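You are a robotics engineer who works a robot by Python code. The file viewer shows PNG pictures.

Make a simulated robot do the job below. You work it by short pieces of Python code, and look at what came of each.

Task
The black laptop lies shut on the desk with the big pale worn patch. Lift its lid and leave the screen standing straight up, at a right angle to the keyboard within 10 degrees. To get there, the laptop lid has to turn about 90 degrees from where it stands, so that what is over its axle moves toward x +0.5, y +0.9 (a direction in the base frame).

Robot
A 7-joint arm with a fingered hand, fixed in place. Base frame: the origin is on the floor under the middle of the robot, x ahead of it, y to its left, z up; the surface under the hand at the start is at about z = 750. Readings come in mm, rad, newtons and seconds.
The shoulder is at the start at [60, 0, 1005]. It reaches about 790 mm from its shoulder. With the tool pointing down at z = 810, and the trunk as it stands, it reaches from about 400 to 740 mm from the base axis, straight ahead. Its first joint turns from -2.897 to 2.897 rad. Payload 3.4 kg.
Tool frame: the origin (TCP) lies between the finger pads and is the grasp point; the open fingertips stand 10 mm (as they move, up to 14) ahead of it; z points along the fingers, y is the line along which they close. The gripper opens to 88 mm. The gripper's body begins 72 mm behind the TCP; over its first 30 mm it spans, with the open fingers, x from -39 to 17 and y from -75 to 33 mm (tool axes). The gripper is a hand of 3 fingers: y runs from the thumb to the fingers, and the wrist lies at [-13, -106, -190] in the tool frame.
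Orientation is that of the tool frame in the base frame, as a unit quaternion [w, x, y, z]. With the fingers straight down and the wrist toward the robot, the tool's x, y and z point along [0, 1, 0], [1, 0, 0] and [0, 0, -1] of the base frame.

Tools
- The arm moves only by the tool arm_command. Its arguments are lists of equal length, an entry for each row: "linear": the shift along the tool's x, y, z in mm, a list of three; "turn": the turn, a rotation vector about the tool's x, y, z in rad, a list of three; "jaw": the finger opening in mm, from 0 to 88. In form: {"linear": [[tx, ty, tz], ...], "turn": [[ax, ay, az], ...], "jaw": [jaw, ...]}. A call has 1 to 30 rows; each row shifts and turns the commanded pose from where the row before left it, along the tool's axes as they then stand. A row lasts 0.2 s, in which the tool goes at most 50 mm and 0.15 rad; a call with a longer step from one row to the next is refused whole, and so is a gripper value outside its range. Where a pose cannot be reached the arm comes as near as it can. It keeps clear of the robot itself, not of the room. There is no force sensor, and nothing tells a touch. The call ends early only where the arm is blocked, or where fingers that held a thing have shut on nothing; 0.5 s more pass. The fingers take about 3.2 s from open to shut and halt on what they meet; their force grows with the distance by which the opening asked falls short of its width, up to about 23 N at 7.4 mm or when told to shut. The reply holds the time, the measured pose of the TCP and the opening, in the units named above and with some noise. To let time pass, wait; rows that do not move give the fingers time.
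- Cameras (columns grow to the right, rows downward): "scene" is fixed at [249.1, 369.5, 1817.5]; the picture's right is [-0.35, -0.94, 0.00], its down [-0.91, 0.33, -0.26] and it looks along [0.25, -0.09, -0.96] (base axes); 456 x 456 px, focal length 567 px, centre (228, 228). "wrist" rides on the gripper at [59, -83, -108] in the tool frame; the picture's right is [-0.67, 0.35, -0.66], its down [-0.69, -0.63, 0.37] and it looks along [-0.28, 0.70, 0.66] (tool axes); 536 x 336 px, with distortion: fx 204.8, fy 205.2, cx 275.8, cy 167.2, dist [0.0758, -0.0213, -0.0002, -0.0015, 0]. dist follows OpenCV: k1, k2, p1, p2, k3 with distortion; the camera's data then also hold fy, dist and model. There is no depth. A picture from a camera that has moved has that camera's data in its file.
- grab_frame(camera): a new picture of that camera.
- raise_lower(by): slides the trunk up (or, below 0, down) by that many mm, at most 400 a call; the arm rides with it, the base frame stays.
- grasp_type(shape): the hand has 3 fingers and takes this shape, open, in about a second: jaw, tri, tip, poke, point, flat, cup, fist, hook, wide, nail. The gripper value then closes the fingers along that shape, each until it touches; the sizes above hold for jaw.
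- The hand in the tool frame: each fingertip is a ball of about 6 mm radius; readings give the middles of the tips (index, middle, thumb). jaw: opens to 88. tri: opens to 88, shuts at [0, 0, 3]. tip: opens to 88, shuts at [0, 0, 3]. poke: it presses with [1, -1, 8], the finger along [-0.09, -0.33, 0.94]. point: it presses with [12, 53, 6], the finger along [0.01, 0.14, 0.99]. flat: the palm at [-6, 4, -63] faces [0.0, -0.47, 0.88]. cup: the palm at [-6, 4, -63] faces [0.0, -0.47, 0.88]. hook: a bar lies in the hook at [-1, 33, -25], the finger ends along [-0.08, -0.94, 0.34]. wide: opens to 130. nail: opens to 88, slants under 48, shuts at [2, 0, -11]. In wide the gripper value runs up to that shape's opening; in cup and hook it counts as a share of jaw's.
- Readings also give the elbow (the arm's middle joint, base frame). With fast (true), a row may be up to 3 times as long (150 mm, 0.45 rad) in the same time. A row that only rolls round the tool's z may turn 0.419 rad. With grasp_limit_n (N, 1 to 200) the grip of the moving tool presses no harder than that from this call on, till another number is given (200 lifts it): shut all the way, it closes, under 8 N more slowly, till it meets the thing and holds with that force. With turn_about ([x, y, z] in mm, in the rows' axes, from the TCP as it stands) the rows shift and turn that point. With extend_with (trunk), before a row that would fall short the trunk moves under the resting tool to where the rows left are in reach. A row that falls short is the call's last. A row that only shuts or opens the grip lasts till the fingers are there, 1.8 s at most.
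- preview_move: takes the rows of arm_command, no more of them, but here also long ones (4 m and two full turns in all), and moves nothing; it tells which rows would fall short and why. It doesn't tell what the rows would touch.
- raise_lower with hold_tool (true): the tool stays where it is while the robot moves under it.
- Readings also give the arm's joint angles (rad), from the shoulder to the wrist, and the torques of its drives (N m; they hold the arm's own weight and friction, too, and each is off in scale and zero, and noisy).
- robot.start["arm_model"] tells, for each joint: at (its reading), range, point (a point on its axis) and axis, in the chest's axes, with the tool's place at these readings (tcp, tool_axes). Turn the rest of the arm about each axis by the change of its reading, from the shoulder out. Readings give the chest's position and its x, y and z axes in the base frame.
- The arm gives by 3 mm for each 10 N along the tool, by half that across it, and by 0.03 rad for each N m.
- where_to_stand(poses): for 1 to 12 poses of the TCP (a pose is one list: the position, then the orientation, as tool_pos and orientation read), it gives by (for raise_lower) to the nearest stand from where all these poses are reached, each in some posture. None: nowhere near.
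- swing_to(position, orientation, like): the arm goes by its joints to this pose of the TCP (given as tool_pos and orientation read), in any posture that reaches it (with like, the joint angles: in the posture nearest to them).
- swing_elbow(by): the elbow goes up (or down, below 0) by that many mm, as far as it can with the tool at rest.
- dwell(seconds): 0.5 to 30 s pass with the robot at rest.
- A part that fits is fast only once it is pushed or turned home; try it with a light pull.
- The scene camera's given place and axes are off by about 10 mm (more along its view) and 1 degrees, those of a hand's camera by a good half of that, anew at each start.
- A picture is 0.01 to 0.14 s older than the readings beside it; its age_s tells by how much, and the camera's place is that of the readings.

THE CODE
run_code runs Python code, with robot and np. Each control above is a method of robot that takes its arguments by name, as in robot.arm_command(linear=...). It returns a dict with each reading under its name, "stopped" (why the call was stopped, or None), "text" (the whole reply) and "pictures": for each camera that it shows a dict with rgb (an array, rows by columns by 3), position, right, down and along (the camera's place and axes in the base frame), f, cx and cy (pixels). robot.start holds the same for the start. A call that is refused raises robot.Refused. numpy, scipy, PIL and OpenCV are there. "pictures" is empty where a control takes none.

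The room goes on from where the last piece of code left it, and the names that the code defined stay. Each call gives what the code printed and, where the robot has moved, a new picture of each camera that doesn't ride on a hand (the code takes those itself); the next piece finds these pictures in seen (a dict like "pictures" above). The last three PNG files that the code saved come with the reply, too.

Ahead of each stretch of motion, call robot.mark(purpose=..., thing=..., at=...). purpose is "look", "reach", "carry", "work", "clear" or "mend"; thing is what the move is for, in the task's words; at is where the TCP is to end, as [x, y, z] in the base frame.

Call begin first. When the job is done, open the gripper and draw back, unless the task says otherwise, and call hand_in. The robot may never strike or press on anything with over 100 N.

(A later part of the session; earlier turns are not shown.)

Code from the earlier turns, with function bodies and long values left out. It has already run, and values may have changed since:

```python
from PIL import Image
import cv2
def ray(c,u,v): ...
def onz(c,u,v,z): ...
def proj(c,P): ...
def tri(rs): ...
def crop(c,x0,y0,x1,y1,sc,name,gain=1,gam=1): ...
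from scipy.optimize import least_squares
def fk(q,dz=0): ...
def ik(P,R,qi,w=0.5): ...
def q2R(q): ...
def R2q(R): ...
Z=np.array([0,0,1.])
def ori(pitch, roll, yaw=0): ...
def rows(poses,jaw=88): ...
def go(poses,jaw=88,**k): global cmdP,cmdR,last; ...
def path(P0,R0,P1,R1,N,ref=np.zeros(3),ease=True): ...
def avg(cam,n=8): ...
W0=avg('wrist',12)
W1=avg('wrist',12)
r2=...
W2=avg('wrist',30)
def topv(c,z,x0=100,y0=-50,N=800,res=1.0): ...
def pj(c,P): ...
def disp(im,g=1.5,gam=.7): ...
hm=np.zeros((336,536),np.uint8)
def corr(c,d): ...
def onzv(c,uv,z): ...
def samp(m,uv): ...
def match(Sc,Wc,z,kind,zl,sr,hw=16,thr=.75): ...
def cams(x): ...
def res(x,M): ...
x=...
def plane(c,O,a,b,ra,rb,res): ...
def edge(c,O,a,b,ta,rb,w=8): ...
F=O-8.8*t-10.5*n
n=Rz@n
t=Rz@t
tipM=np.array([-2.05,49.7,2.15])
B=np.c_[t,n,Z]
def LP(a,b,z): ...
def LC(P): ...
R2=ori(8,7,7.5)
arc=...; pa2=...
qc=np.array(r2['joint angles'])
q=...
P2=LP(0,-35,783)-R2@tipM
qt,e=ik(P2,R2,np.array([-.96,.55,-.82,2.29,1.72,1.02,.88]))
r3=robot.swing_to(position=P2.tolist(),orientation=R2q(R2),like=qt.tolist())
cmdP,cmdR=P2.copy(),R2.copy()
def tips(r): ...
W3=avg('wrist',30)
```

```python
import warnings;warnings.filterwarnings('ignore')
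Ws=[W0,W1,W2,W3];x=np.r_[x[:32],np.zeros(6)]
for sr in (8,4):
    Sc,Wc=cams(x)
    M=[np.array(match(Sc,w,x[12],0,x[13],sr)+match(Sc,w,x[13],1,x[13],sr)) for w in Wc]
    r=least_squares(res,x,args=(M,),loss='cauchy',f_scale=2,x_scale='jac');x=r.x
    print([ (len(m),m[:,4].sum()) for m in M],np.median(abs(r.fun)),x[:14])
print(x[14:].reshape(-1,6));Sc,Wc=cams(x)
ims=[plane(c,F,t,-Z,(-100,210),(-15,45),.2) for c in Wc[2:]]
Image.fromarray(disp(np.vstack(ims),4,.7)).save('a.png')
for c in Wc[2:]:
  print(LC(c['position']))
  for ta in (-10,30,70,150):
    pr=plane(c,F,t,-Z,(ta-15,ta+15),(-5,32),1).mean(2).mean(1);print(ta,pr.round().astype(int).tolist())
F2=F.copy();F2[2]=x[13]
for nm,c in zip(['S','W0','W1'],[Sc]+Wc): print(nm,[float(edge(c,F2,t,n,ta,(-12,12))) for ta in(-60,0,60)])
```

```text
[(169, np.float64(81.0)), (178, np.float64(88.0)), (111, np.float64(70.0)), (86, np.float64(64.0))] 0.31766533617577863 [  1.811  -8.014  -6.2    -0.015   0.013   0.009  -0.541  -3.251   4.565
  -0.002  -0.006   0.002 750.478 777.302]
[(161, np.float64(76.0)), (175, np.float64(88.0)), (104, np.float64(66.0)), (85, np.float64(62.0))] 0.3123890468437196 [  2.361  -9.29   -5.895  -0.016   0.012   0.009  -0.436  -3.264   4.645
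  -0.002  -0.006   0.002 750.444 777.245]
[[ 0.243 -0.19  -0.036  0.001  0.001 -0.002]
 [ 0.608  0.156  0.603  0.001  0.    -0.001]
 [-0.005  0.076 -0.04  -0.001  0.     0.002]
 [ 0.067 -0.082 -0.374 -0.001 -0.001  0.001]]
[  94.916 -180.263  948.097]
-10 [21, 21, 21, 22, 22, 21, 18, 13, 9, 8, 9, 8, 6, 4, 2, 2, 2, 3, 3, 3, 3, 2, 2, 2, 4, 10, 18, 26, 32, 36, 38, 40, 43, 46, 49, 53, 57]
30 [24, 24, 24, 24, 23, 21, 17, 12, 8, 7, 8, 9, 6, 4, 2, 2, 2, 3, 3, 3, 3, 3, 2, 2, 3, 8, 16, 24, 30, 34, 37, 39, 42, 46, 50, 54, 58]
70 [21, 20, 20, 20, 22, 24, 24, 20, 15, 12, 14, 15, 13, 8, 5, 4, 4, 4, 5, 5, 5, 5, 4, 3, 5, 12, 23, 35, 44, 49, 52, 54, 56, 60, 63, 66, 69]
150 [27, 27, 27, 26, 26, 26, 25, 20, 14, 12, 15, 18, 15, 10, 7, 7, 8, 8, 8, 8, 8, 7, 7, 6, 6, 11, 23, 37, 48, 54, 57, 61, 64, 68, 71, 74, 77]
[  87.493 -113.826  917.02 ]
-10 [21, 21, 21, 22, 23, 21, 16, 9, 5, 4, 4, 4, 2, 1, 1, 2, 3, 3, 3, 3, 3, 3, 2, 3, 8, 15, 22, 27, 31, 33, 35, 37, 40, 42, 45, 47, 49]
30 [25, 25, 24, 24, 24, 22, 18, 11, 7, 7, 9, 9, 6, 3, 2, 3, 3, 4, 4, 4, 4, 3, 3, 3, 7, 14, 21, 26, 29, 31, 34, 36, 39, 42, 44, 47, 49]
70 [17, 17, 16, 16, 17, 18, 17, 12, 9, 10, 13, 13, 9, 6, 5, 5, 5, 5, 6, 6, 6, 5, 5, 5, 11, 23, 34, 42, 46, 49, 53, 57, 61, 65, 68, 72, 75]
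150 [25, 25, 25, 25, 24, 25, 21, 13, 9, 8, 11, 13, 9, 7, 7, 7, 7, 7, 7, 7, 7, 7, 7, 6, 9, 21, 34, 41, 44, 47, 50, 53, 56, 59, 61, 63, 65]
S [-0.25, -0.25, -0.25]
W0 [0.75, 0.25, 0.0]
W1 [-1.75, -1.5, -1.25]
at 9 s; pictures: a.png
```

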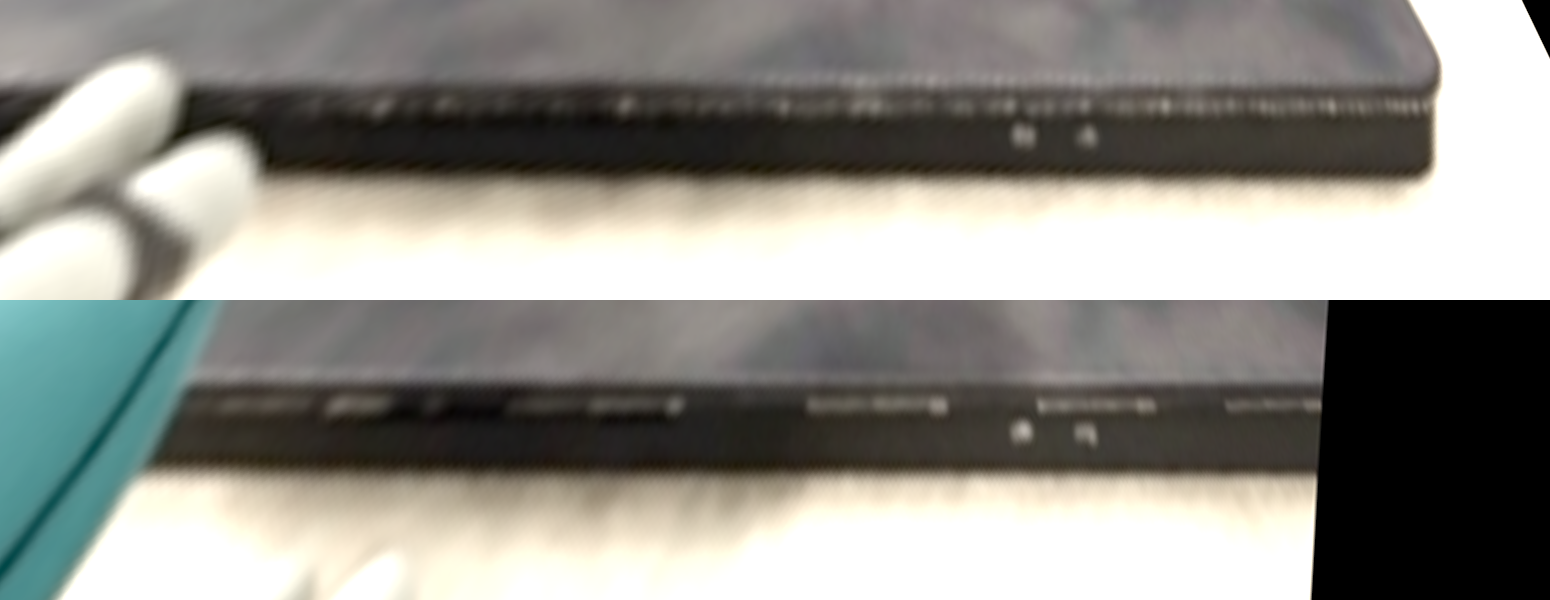

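```python
def TP(b,z,R=None,a=0):
    R=R2 if R is None else R
    return (LP(a,b,z)-R@tipM,R)
ps=[TP(-29,777),TP(-21,770),TP(-14,766.5),TP(-9,765.7),TP(-5,765.7),TP(-2.5,765.7),TP(-1,765.7)]
robot.mark(purpose='reach',thing='laptop lid',at=ps[-1][0].tolist())
r4=go(ps);print(tips(r4))
W4=avg('wrist',20);W4['hm']=hm
crop(W4,220,110,360,210,10,'a.png',2,.7)
def shift(W):
    m=np.array(match(Sc,corr(W,x[6:12]),x[13],1,x[13],10))
    d=(onzv(corr(W,x[6:12]),m[:,2:4],x[13])-onzv(Sc,m[:,:2],x[13]))@B;print('lid shift',np.median(d,0),len(m))
    m=np.array(match(Sc,corr(W,x[6:12]),x[12],0,x[13],10))
    d=(onzv(corr(W,x[6:12]),m[:,2:4],x[12])-onzv(Sc,m[:,:2],x[12]))@B;print('desk shift',np.median(d,0),len(m))
shift(W3);shift(W4)
```

```text
time_s: 10.8
tool_pos: [440.2, 244.8, 813.9]
orientation: [-0.646, 0.734, -0.193, 0.086]
width: 87.3
shape: jaw
fingertips: [[4.9, 50.2, 1.5], [-9.0, 50.4, 3.2], [-0.1, -49.7, 0.9]]
joint angles: [-0.892, 0.654, -0.67, 2.162, 1.792, 0.963, 0.897]
joint torques: [-1.42, -8.81, -1.03, -4.59, 0.8, 0.69, -0.11]
elbow: [190.3, 122.7, 1194.3]
joints allow a turn about the tool's z of: [2.793, -0.873]
trunk travel left (down, up): [-478.0, 112.0]
chest position: [-0.8, 0.4, 1004.2]
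chest axes: [[1.0, -0.0001, 0.0007], [0.0001, 1.0, -0.0004], [-0.0007, 0.0004, 1.0]]
stopped None err [-0.774 -0.718 -0.701] [-0.01   0.007  0.001]
[[  6.53   -2.559 763.833]
 [ -7.419  -2.481 765.09 ]
 [ 12.031  12.784 862.523]]
lid shift [-0.178 -0.618 -0.   ] 65
desk shift [ 1.053 -1.035 -0.   ] 27
lid shift [-0.399 -1.328 -0.   ] 53
desk shift [ 0.26  -1.192 -0.   ] 23
at 11 s; pictures: scene, a.png
```

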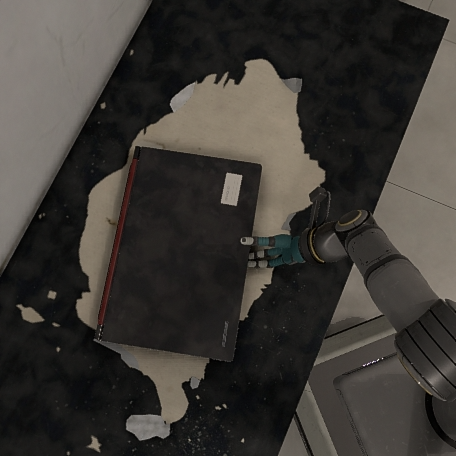

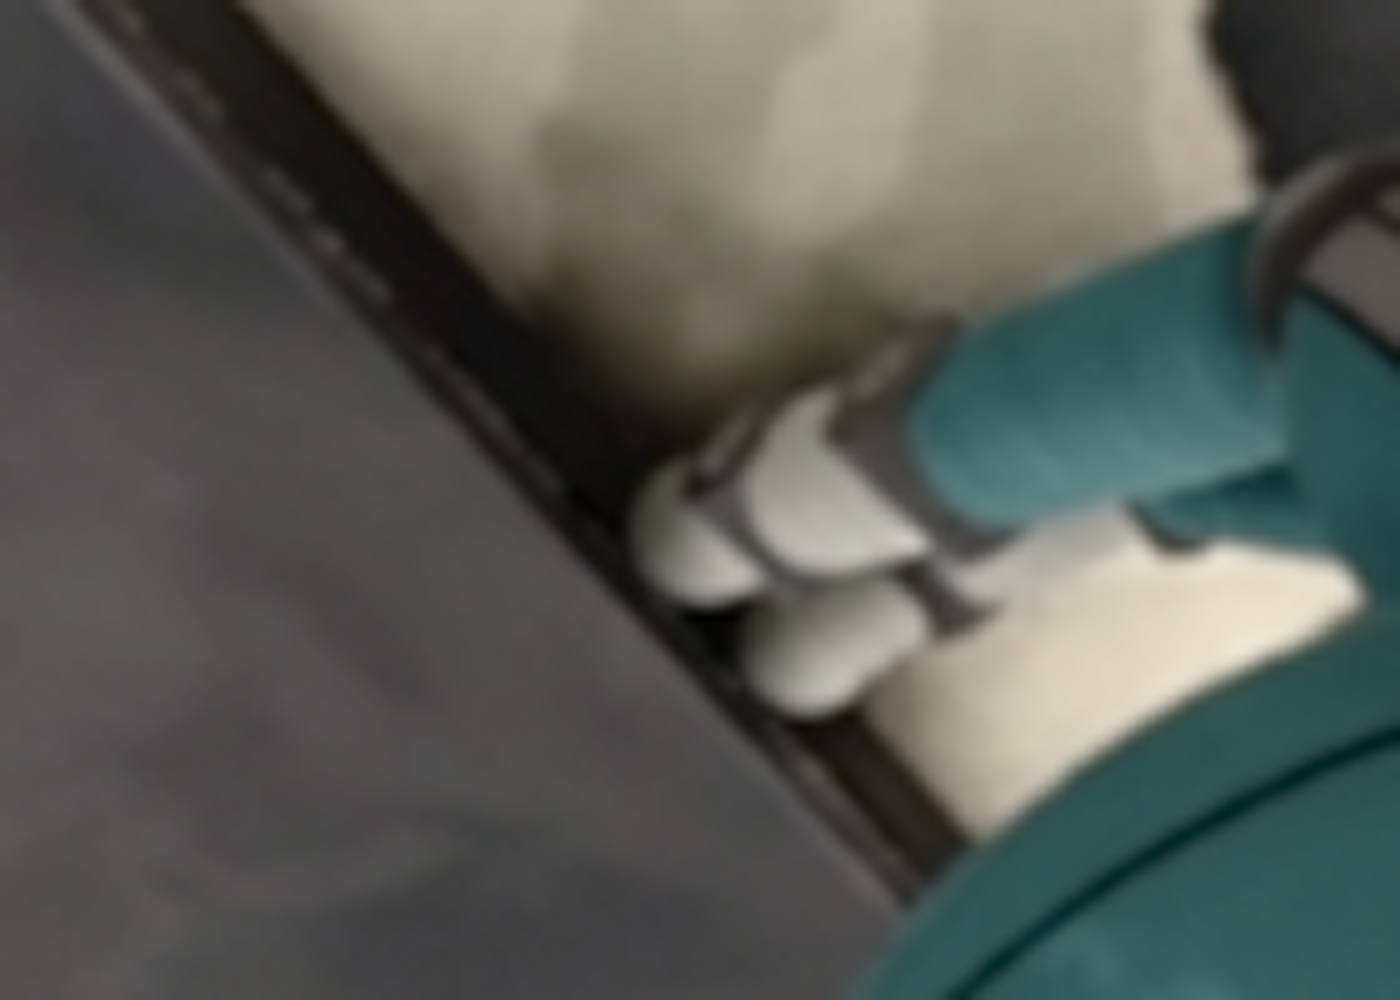

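```python
def force(r,r0):
    q=np.array(r['joint angles']);J=np.zeros((3,7))
    def tp(q): p,R,_=fk(q);return p+R@tipM
    for i in range(7):
        d=np.zeros(7);d[i]=1e-4;J[:,i]=(tp(q+d)-tp(q))/1e-4/1000
    w=np.array([1,.3,.7,.7,3,3,3])
    return np.linalg.lstsq(J.T*w[:,None],(np.array(r['joint torques'])-r0['joint torques'])*w,rcond=None)[0]@B
print(force(r4,r3))
def arcP(th,inw,R=None,off=(-1,-4.8)):
    a=np.radians(th);rr=247.5-inw
    return TP(247.5-rr*np.cos(a)-2*np.sin(a)+off[0],772.5+rr*np.sin(a)-2*np.cos(a)+off[1],R)
ps=[arcP(a,b) for a,b in [(.4,.5),(.9,1),(1.5,1.4),(2.3,1.7),(3.3,2),(4.5,2.2),(5.8,2.4),(7,2.5)]]
robot.mark(purpose='work',thing='laptop lid',at=ps[-1][0].tolist())
r5=go(ps);print(tips(r5),force(r5,r3))
W5=avg('wrist',20);W5['hm']=hm
crop(W5,220,110,360,210,10,'a.png',2,.7);crop(W5,0,0,536,336,3,'b.png',1.5,.7)
```

```text
[-0.134  6.727 -2.647]
time_s: 12.9
tool_pos: [441.7, 247.3, 842.4]
orientation: [-0.645, 0.734, -0.191, 0.087]
width: 84.5
shape: jaw
fingertips: [[4.9, 46.7, 2.7], [-8.3, 48.5, 2.7], [-0.1, -49.7, 0.9]]
joint angles: [-0.925, 0.553, -0.703, 2.169, 1.689, 0.925, 0.991]
joint torques: [-0.51, -11.03, -1.68, -6.17, 1.35, 1.27, -0.1]
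elbow: [170.5, 114.9, 1211.4]
joints allow a turn about the tool's z of: [2.793, -0.873]
trunk travel left (down, up): [-478.0, 112.0]
chest position: [-0.3, 0.7, 1004.1]
chest axes: [[1.0, 0.0, 0.0002], [0.0, 1.0, -0.0007], [-0.0002, 0.0007, 1.0]]
stopped None err [-1.307 -1.758 -2.074] [-0.012  0.003  0.002]
[[  6.999   2.105 795.584]
 [ -6.201   0.312 795.386]
 [ 11.865  15.71  891.043]] [0.23  4.665 5.396]
at 13 s; pictures: scene, a.png, b.png
```

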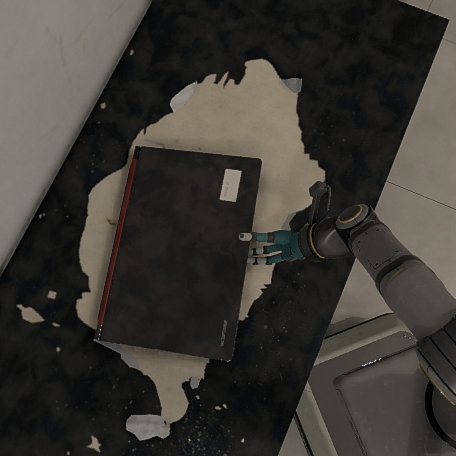

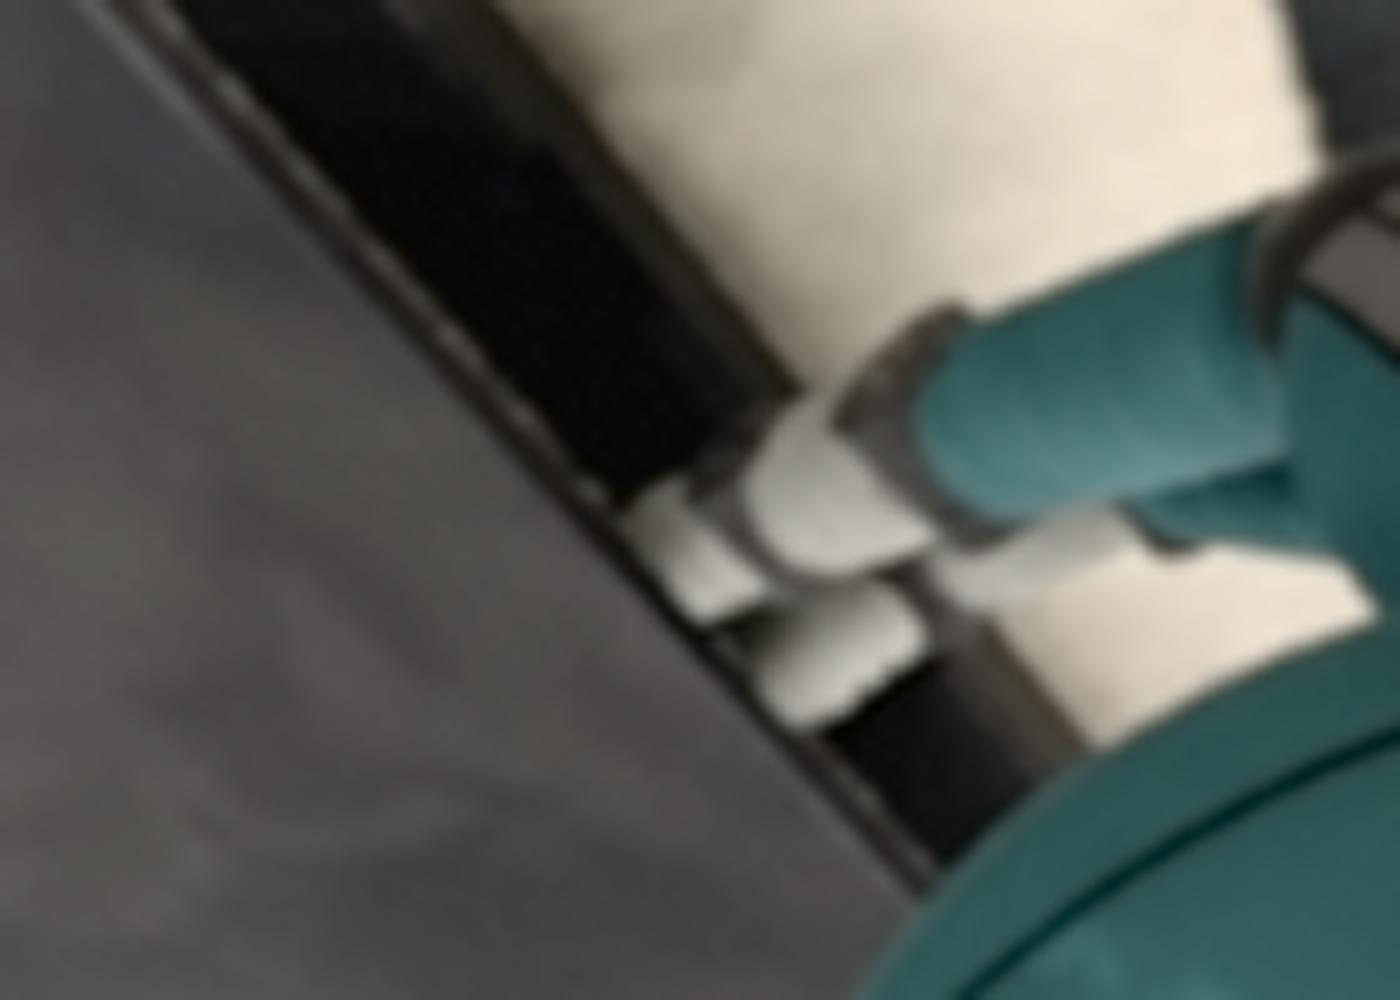

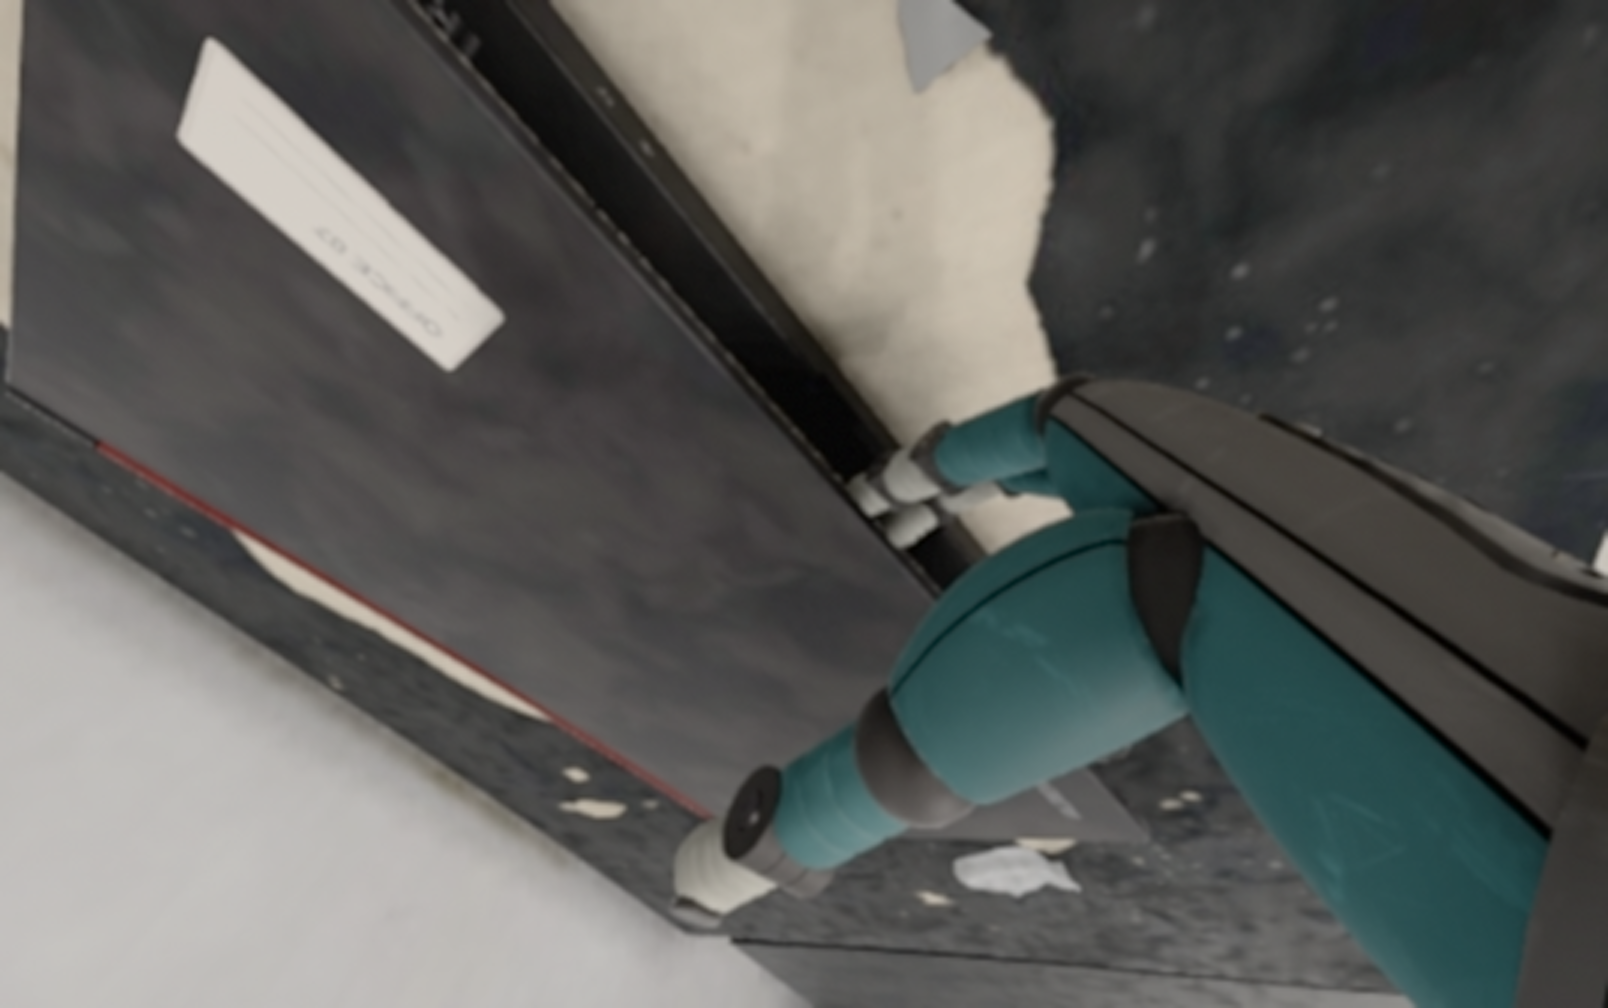

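```python
def arc2(th):
    u=(th-7)/83;a=np.radians(th);rr=np.interp(th,[7,35,90],[245.4,240.5,238]);o=7
    return TP(247.5-rr*np.cos(a)-o*np.sin(a),772.5+rr*np.sin(a)-o*np.cos(a),ori(8-6*u,7,7.5))
u=np.arange(1,29)/28;u=.4*u+.6*(3*u*u-2*u**3)
ps=[arc2(7+83*k) for k in u]
pv=robot.preview_move(**rows(ps))['text'];print(pv)
if pv.startswith('every row'):
    robot.mark(purpose='work',thing='laptop lid',at=ps[-1][0].tolist())
    r6=go(ps);print(tips(r6))
    W6=avg('wrist',20);S6=avg('scene',12)
    crop(W6,0,0,536,336,3,'b.png',1.5,.7);crop(S6,30,70,330,400,4,'a.png',1.5,.7)
```

```text
every row is in reach
fingertips at the last pose, as now bent (base frame): [[559.0, 452.0, 1012.0], [546.0, 457.0, 1013.0], [566.0, 451.0, 1109.0]]
time_s: 19.0
tool_pos: [557.5, 450.8, 1059.2]
orientation: [-0.687, 0.697, -0.184, 0.093]
width: 87.6
shape: jaw
fingertips: [[4.1, 49.1, 2.5], [-9.1, 49.7, 2.8], [-0.1, -49.7, 0.9]]
joint angles: [-0.935, 0.819, -0.723, 0.97, 1.309, 1.033, 2.126]
joint torques: [-0.46, -11.95, -1.91, -5.68, 0.94, -0.44, -0.08]
elbow: [201.2, 152.9, 1165.4]
joints allow a turn about the tool's z of: [0.873, -0.873]
trunk travel left (down, up): [-478.0, 112.0]
chest position: [-0.3, 0.9, 1004.6]
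chest axes: [[1.0, 0.0, 0.0002], [0.0, 1.0, -0.0008], [-0.0002, 0.0008, 1.0]]
stopped None err [-1.797  0.616 -0.425] [-0.003  0.003 -0.002]
[[   4.175  241.08  1009.909]
 [  -8.934  239.727 1010.928]
 [  11.827  244.338 1108.461]]
at 19 s; pictures: scene, b.png, a.png
```

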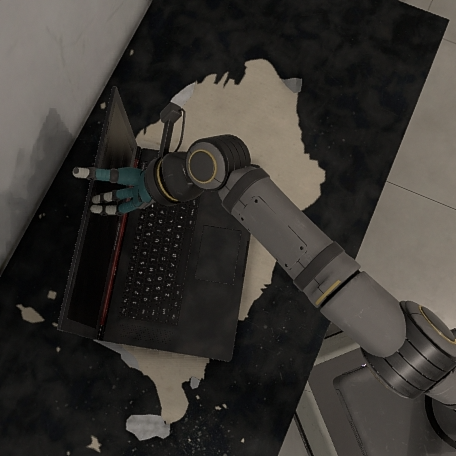

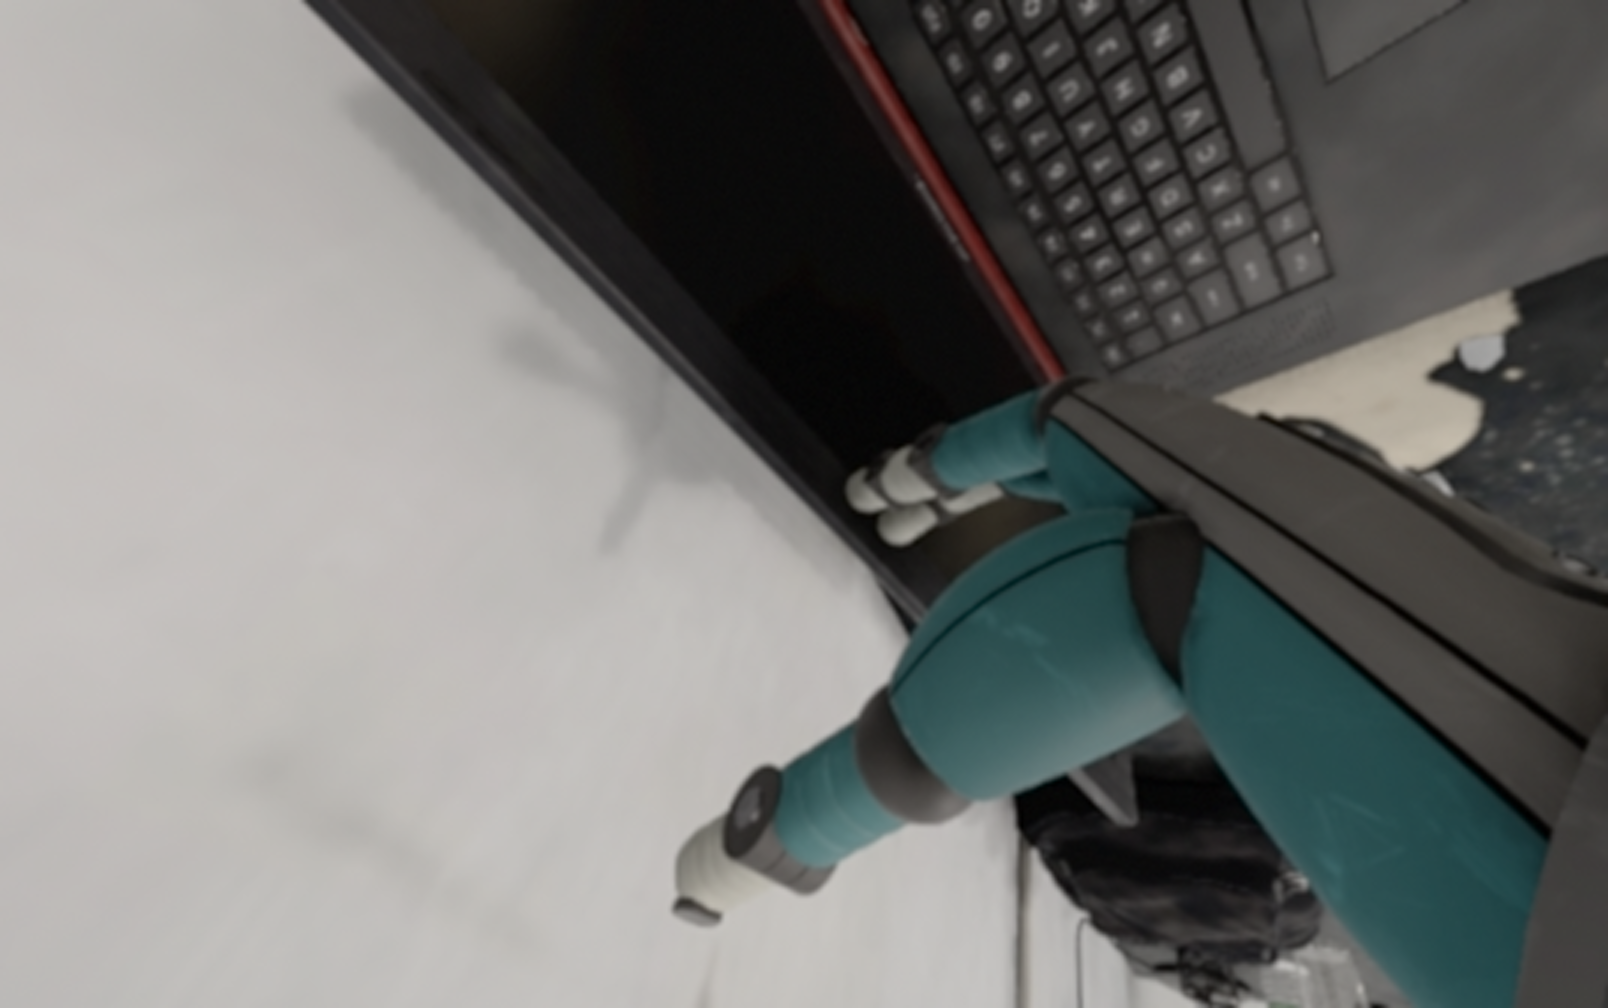

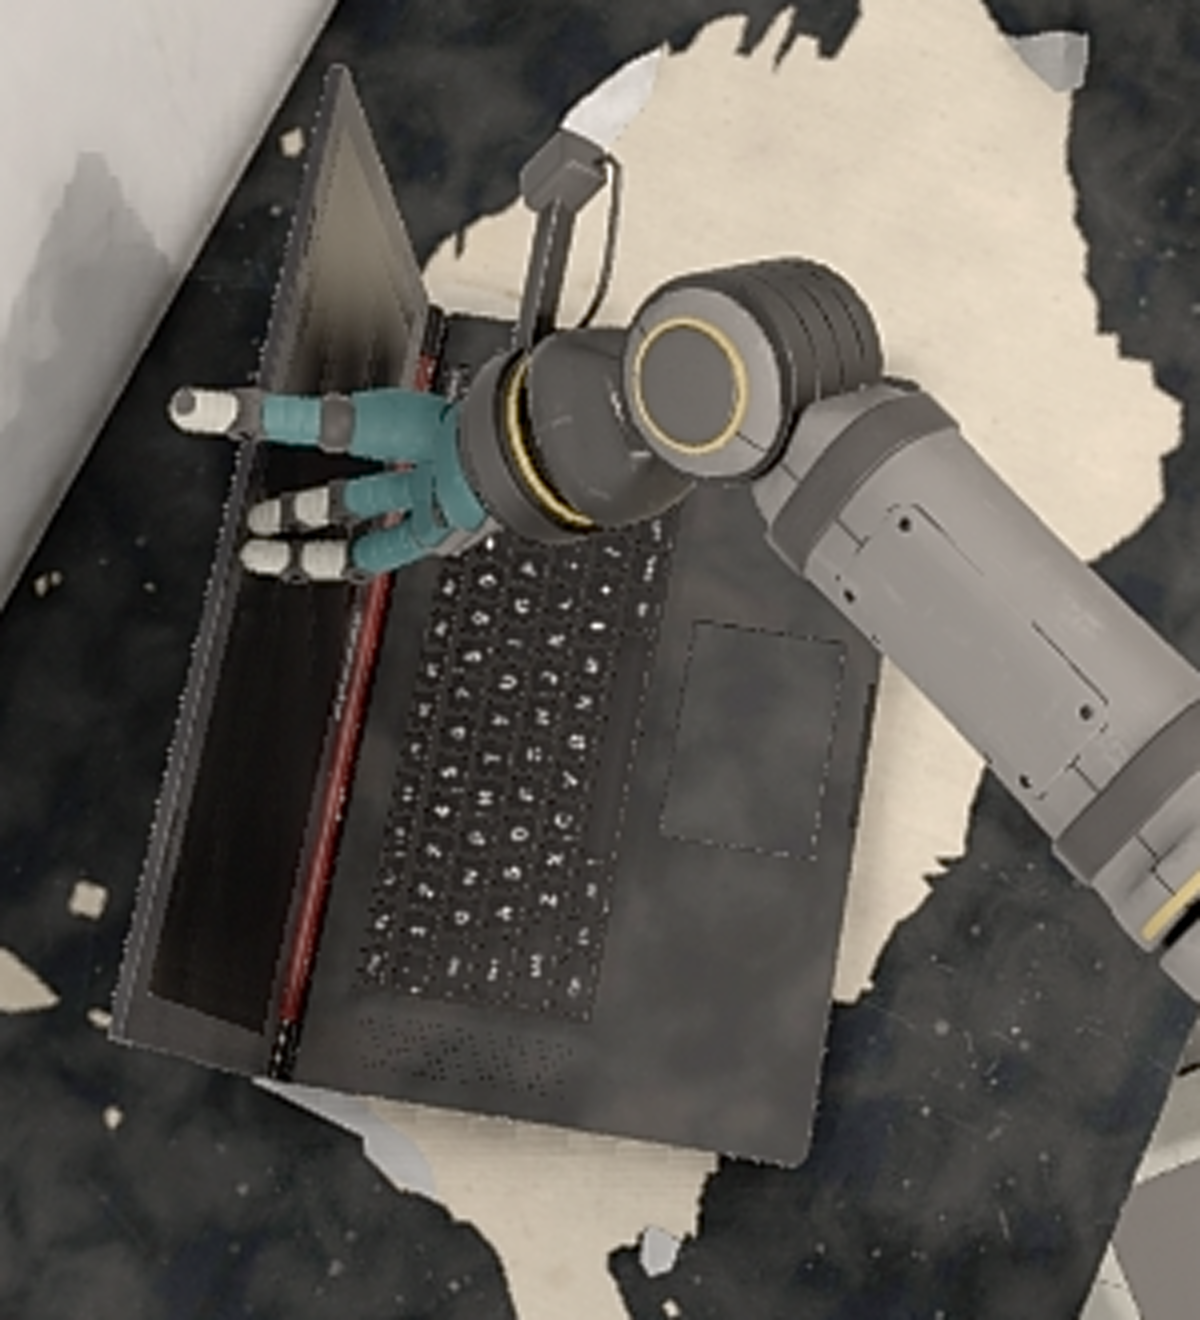

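```python
def lidpt(th,a,r=247.5,o=4.8):
    k=np.radians(th);return LP(a,247.5-r*np.cos(k)+o*np.sin(k),772.5+r*np.sin(k)+o*np.cos(k))
obs=(np.array([(333,62),(110,1040)])-1.5)/4+[30,70]
f=least_squares(lambda v:(pj(Sc,[lidpt(v[0],191),lidpt(v[0],-191)])-obs).ravel(),[85]);print('angle',f.x,f.fun)
if abs(f.x[0]-90)<4:
    Pe,Re=TP(110,1035,cmdR)
    robot.mark(purpose='clear',thing='laptop lid',at=Pe.tolist())
    r7=go(path(cmdP,cmdR,Pe,Re,6));print(tips(r7))
    S7=avg('scene',12);W7=avg('wrist',12)
    for c,cc,nm in((S7,Sc,'a.png'),(W7,corr(W7,x[6:12]),'b.png')):
        im=cv2.resize(disp(c['rgb']),None,fx=3,fy=3,interpolation=cv2.INTER_CUBIC)
        for th,col in((80,(255,80,80)),(90,(0,255,0)),(100,(80,80,255))):
            for u_,v_ in pj(cc,[lidpt(th,a) for a in np.linspace(-191,191,25)])*3+1: cv2.circle(im,(int(round(u_)),int(round(v_))),2,col,-1)
        Image.fromarray(im).save(nm)
```

```text
angle [89.973] [ 0.099 -0.782  0.11  -0.635]
time_s: 20.6
tool_pos: [493.1, 336.2, 1083.2]
orientation: [-0.689, 0.695, -0.184, 0.093]
width: 87.6
shape: jaw
fingertips: [[4.1, 49.1, 2.5], [-8.5, 50.4, 3.8], [-0.1, -49.7, 0.9]]
joint angles: [-1.129, 0.307, -0.84, 1.635, 1.169, 0.979, 1.862]
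joint torques: [0.43, -7.22, -1.91, -5.21, 0.42, 0.02, -0.06]
elbow: [126.6, 75.8, 1245.2]
joints allow a turn about the tool's z of: [1.92, -0.698]
trunk travel left (down, up): [-478.0, 112.0]
chest position: [-0.5, 0.8, 1004.1]
chest axes: [[1.0, 0.0, 0.0004], [0.0, 1.0, -0.0008], [-0.0004, 0.0008, 1.0]]
stopped None err [-1.202 -0.821 -0.925] [ 0.002  0.002 -0.003]
[[   5.318  109.895 1033.915]
 [  -7.409  109.572 1034.148]
 [  13.149  112.623 1132.469]]
at 21 s; pictures: scene, a.png, b.png
```

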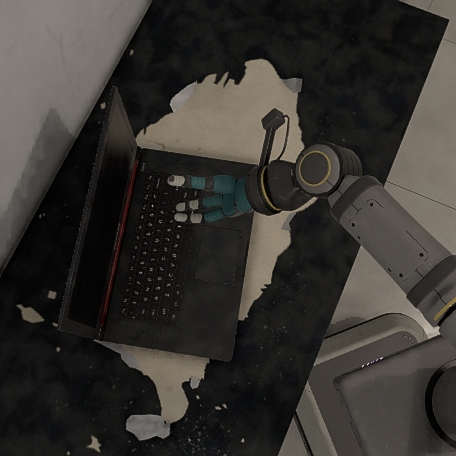

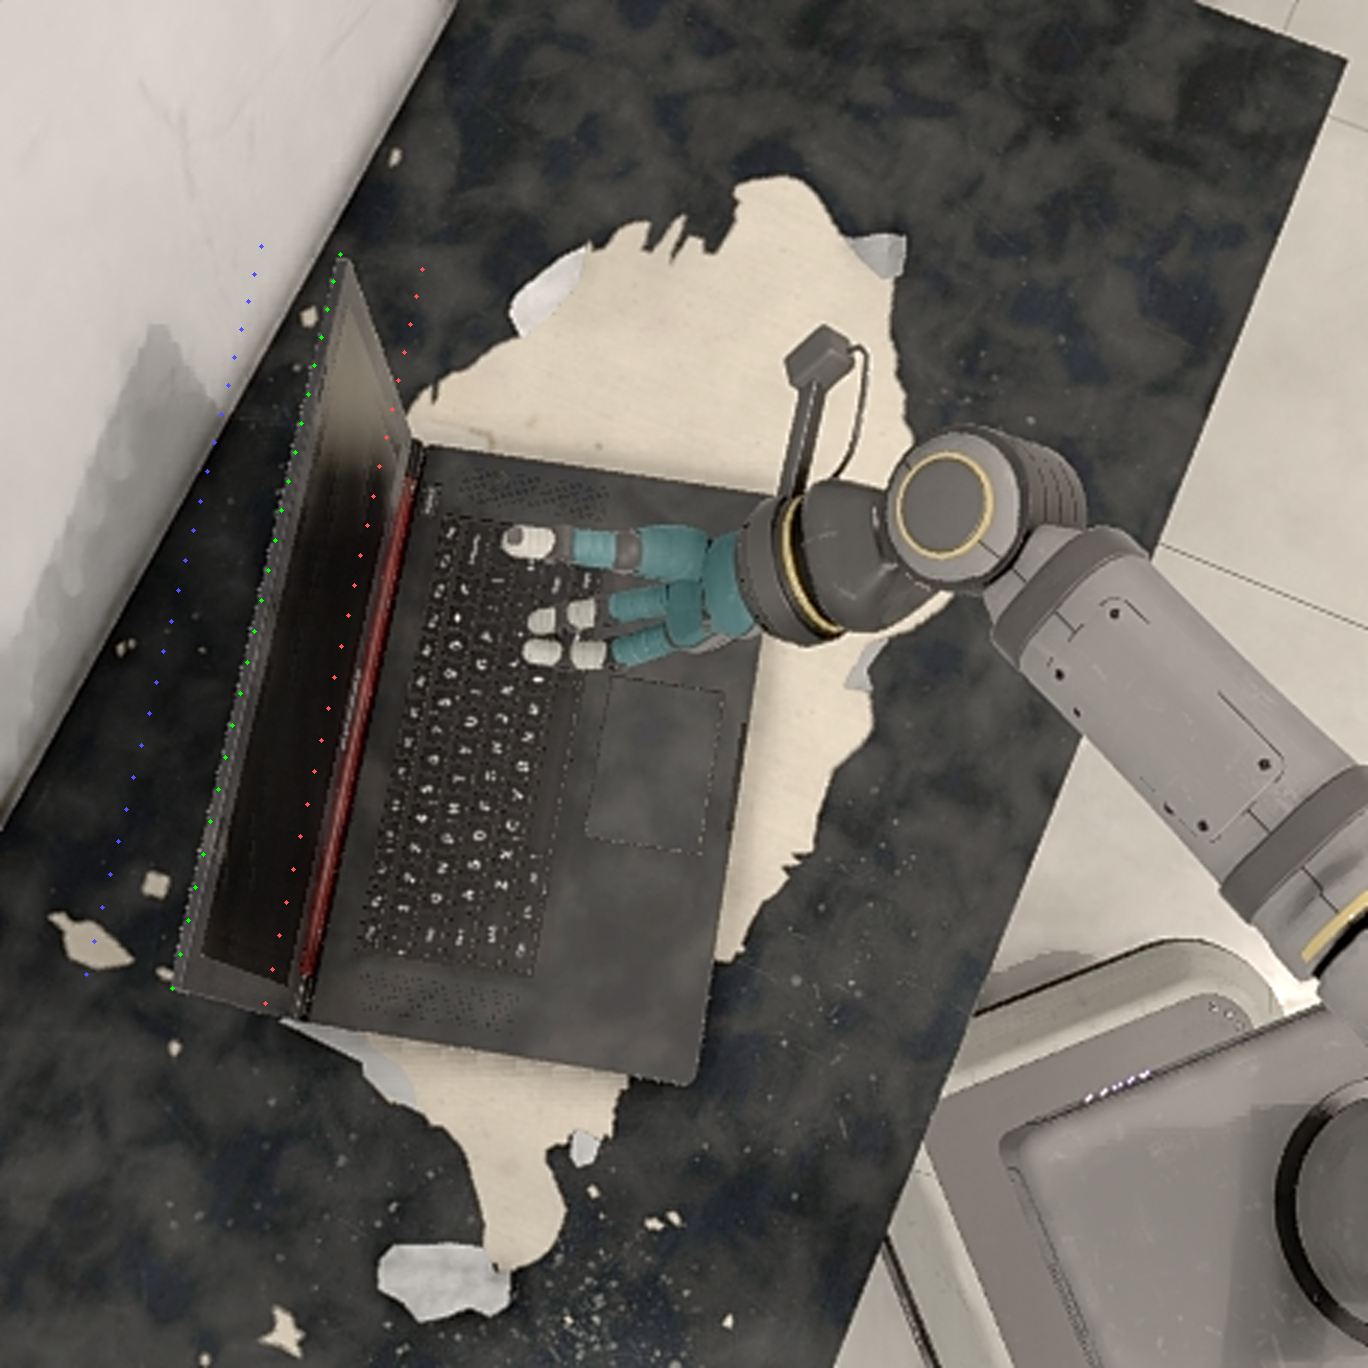

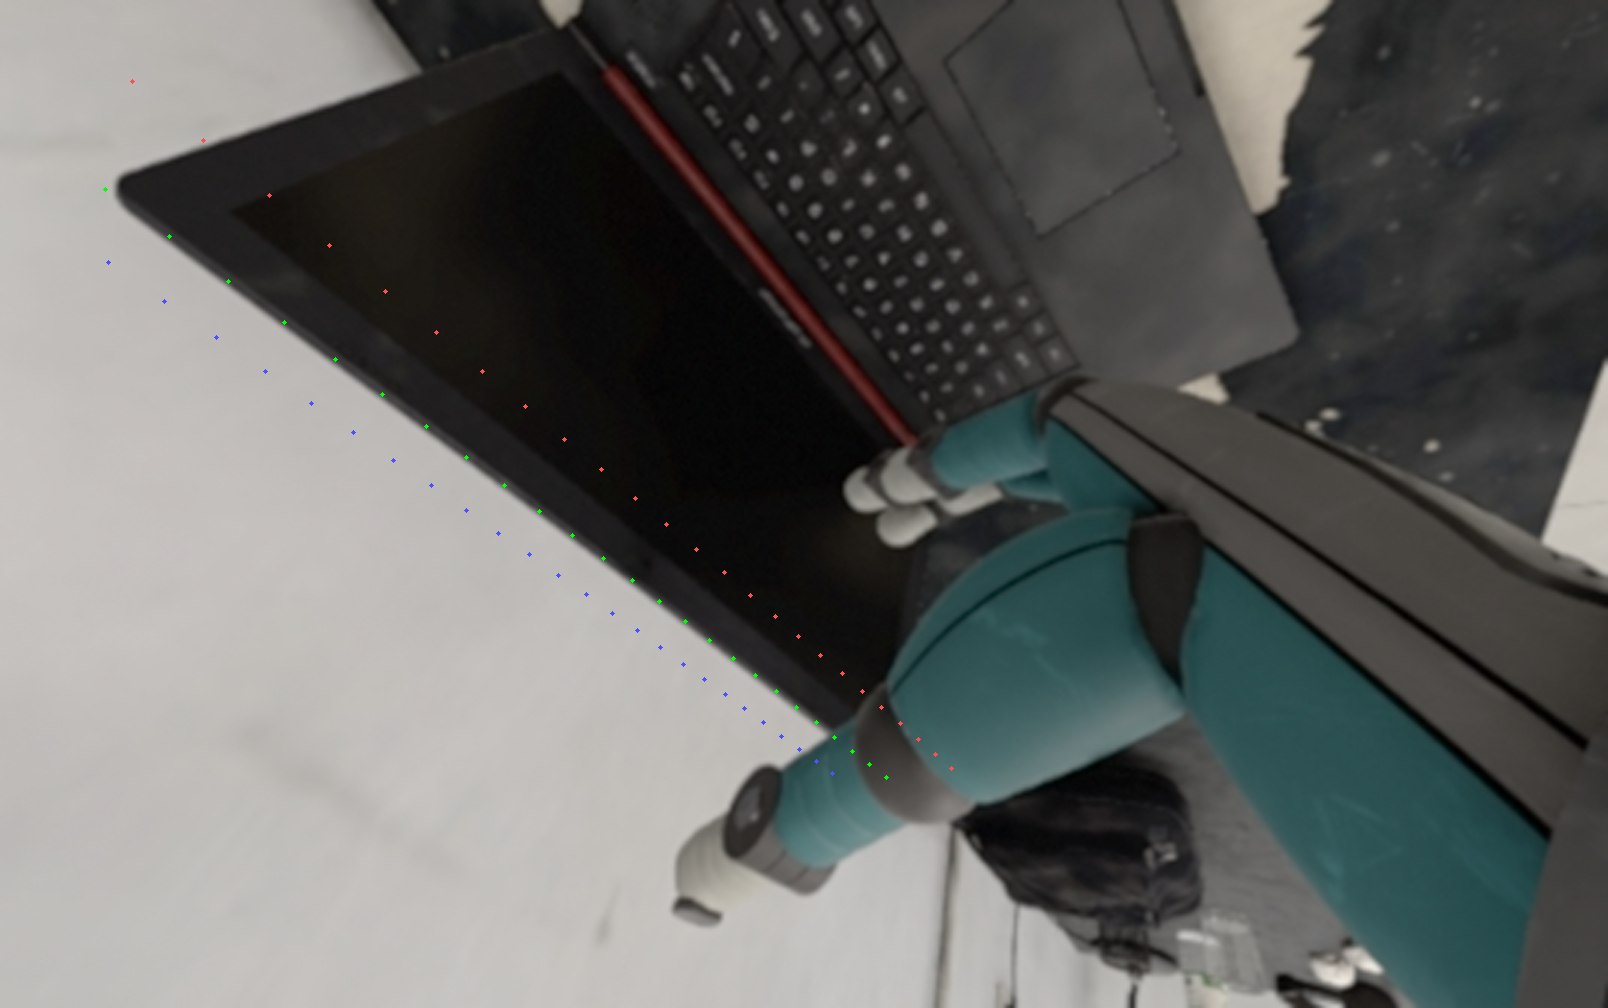

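Request:
hand_in()

```text
Handed in.
```

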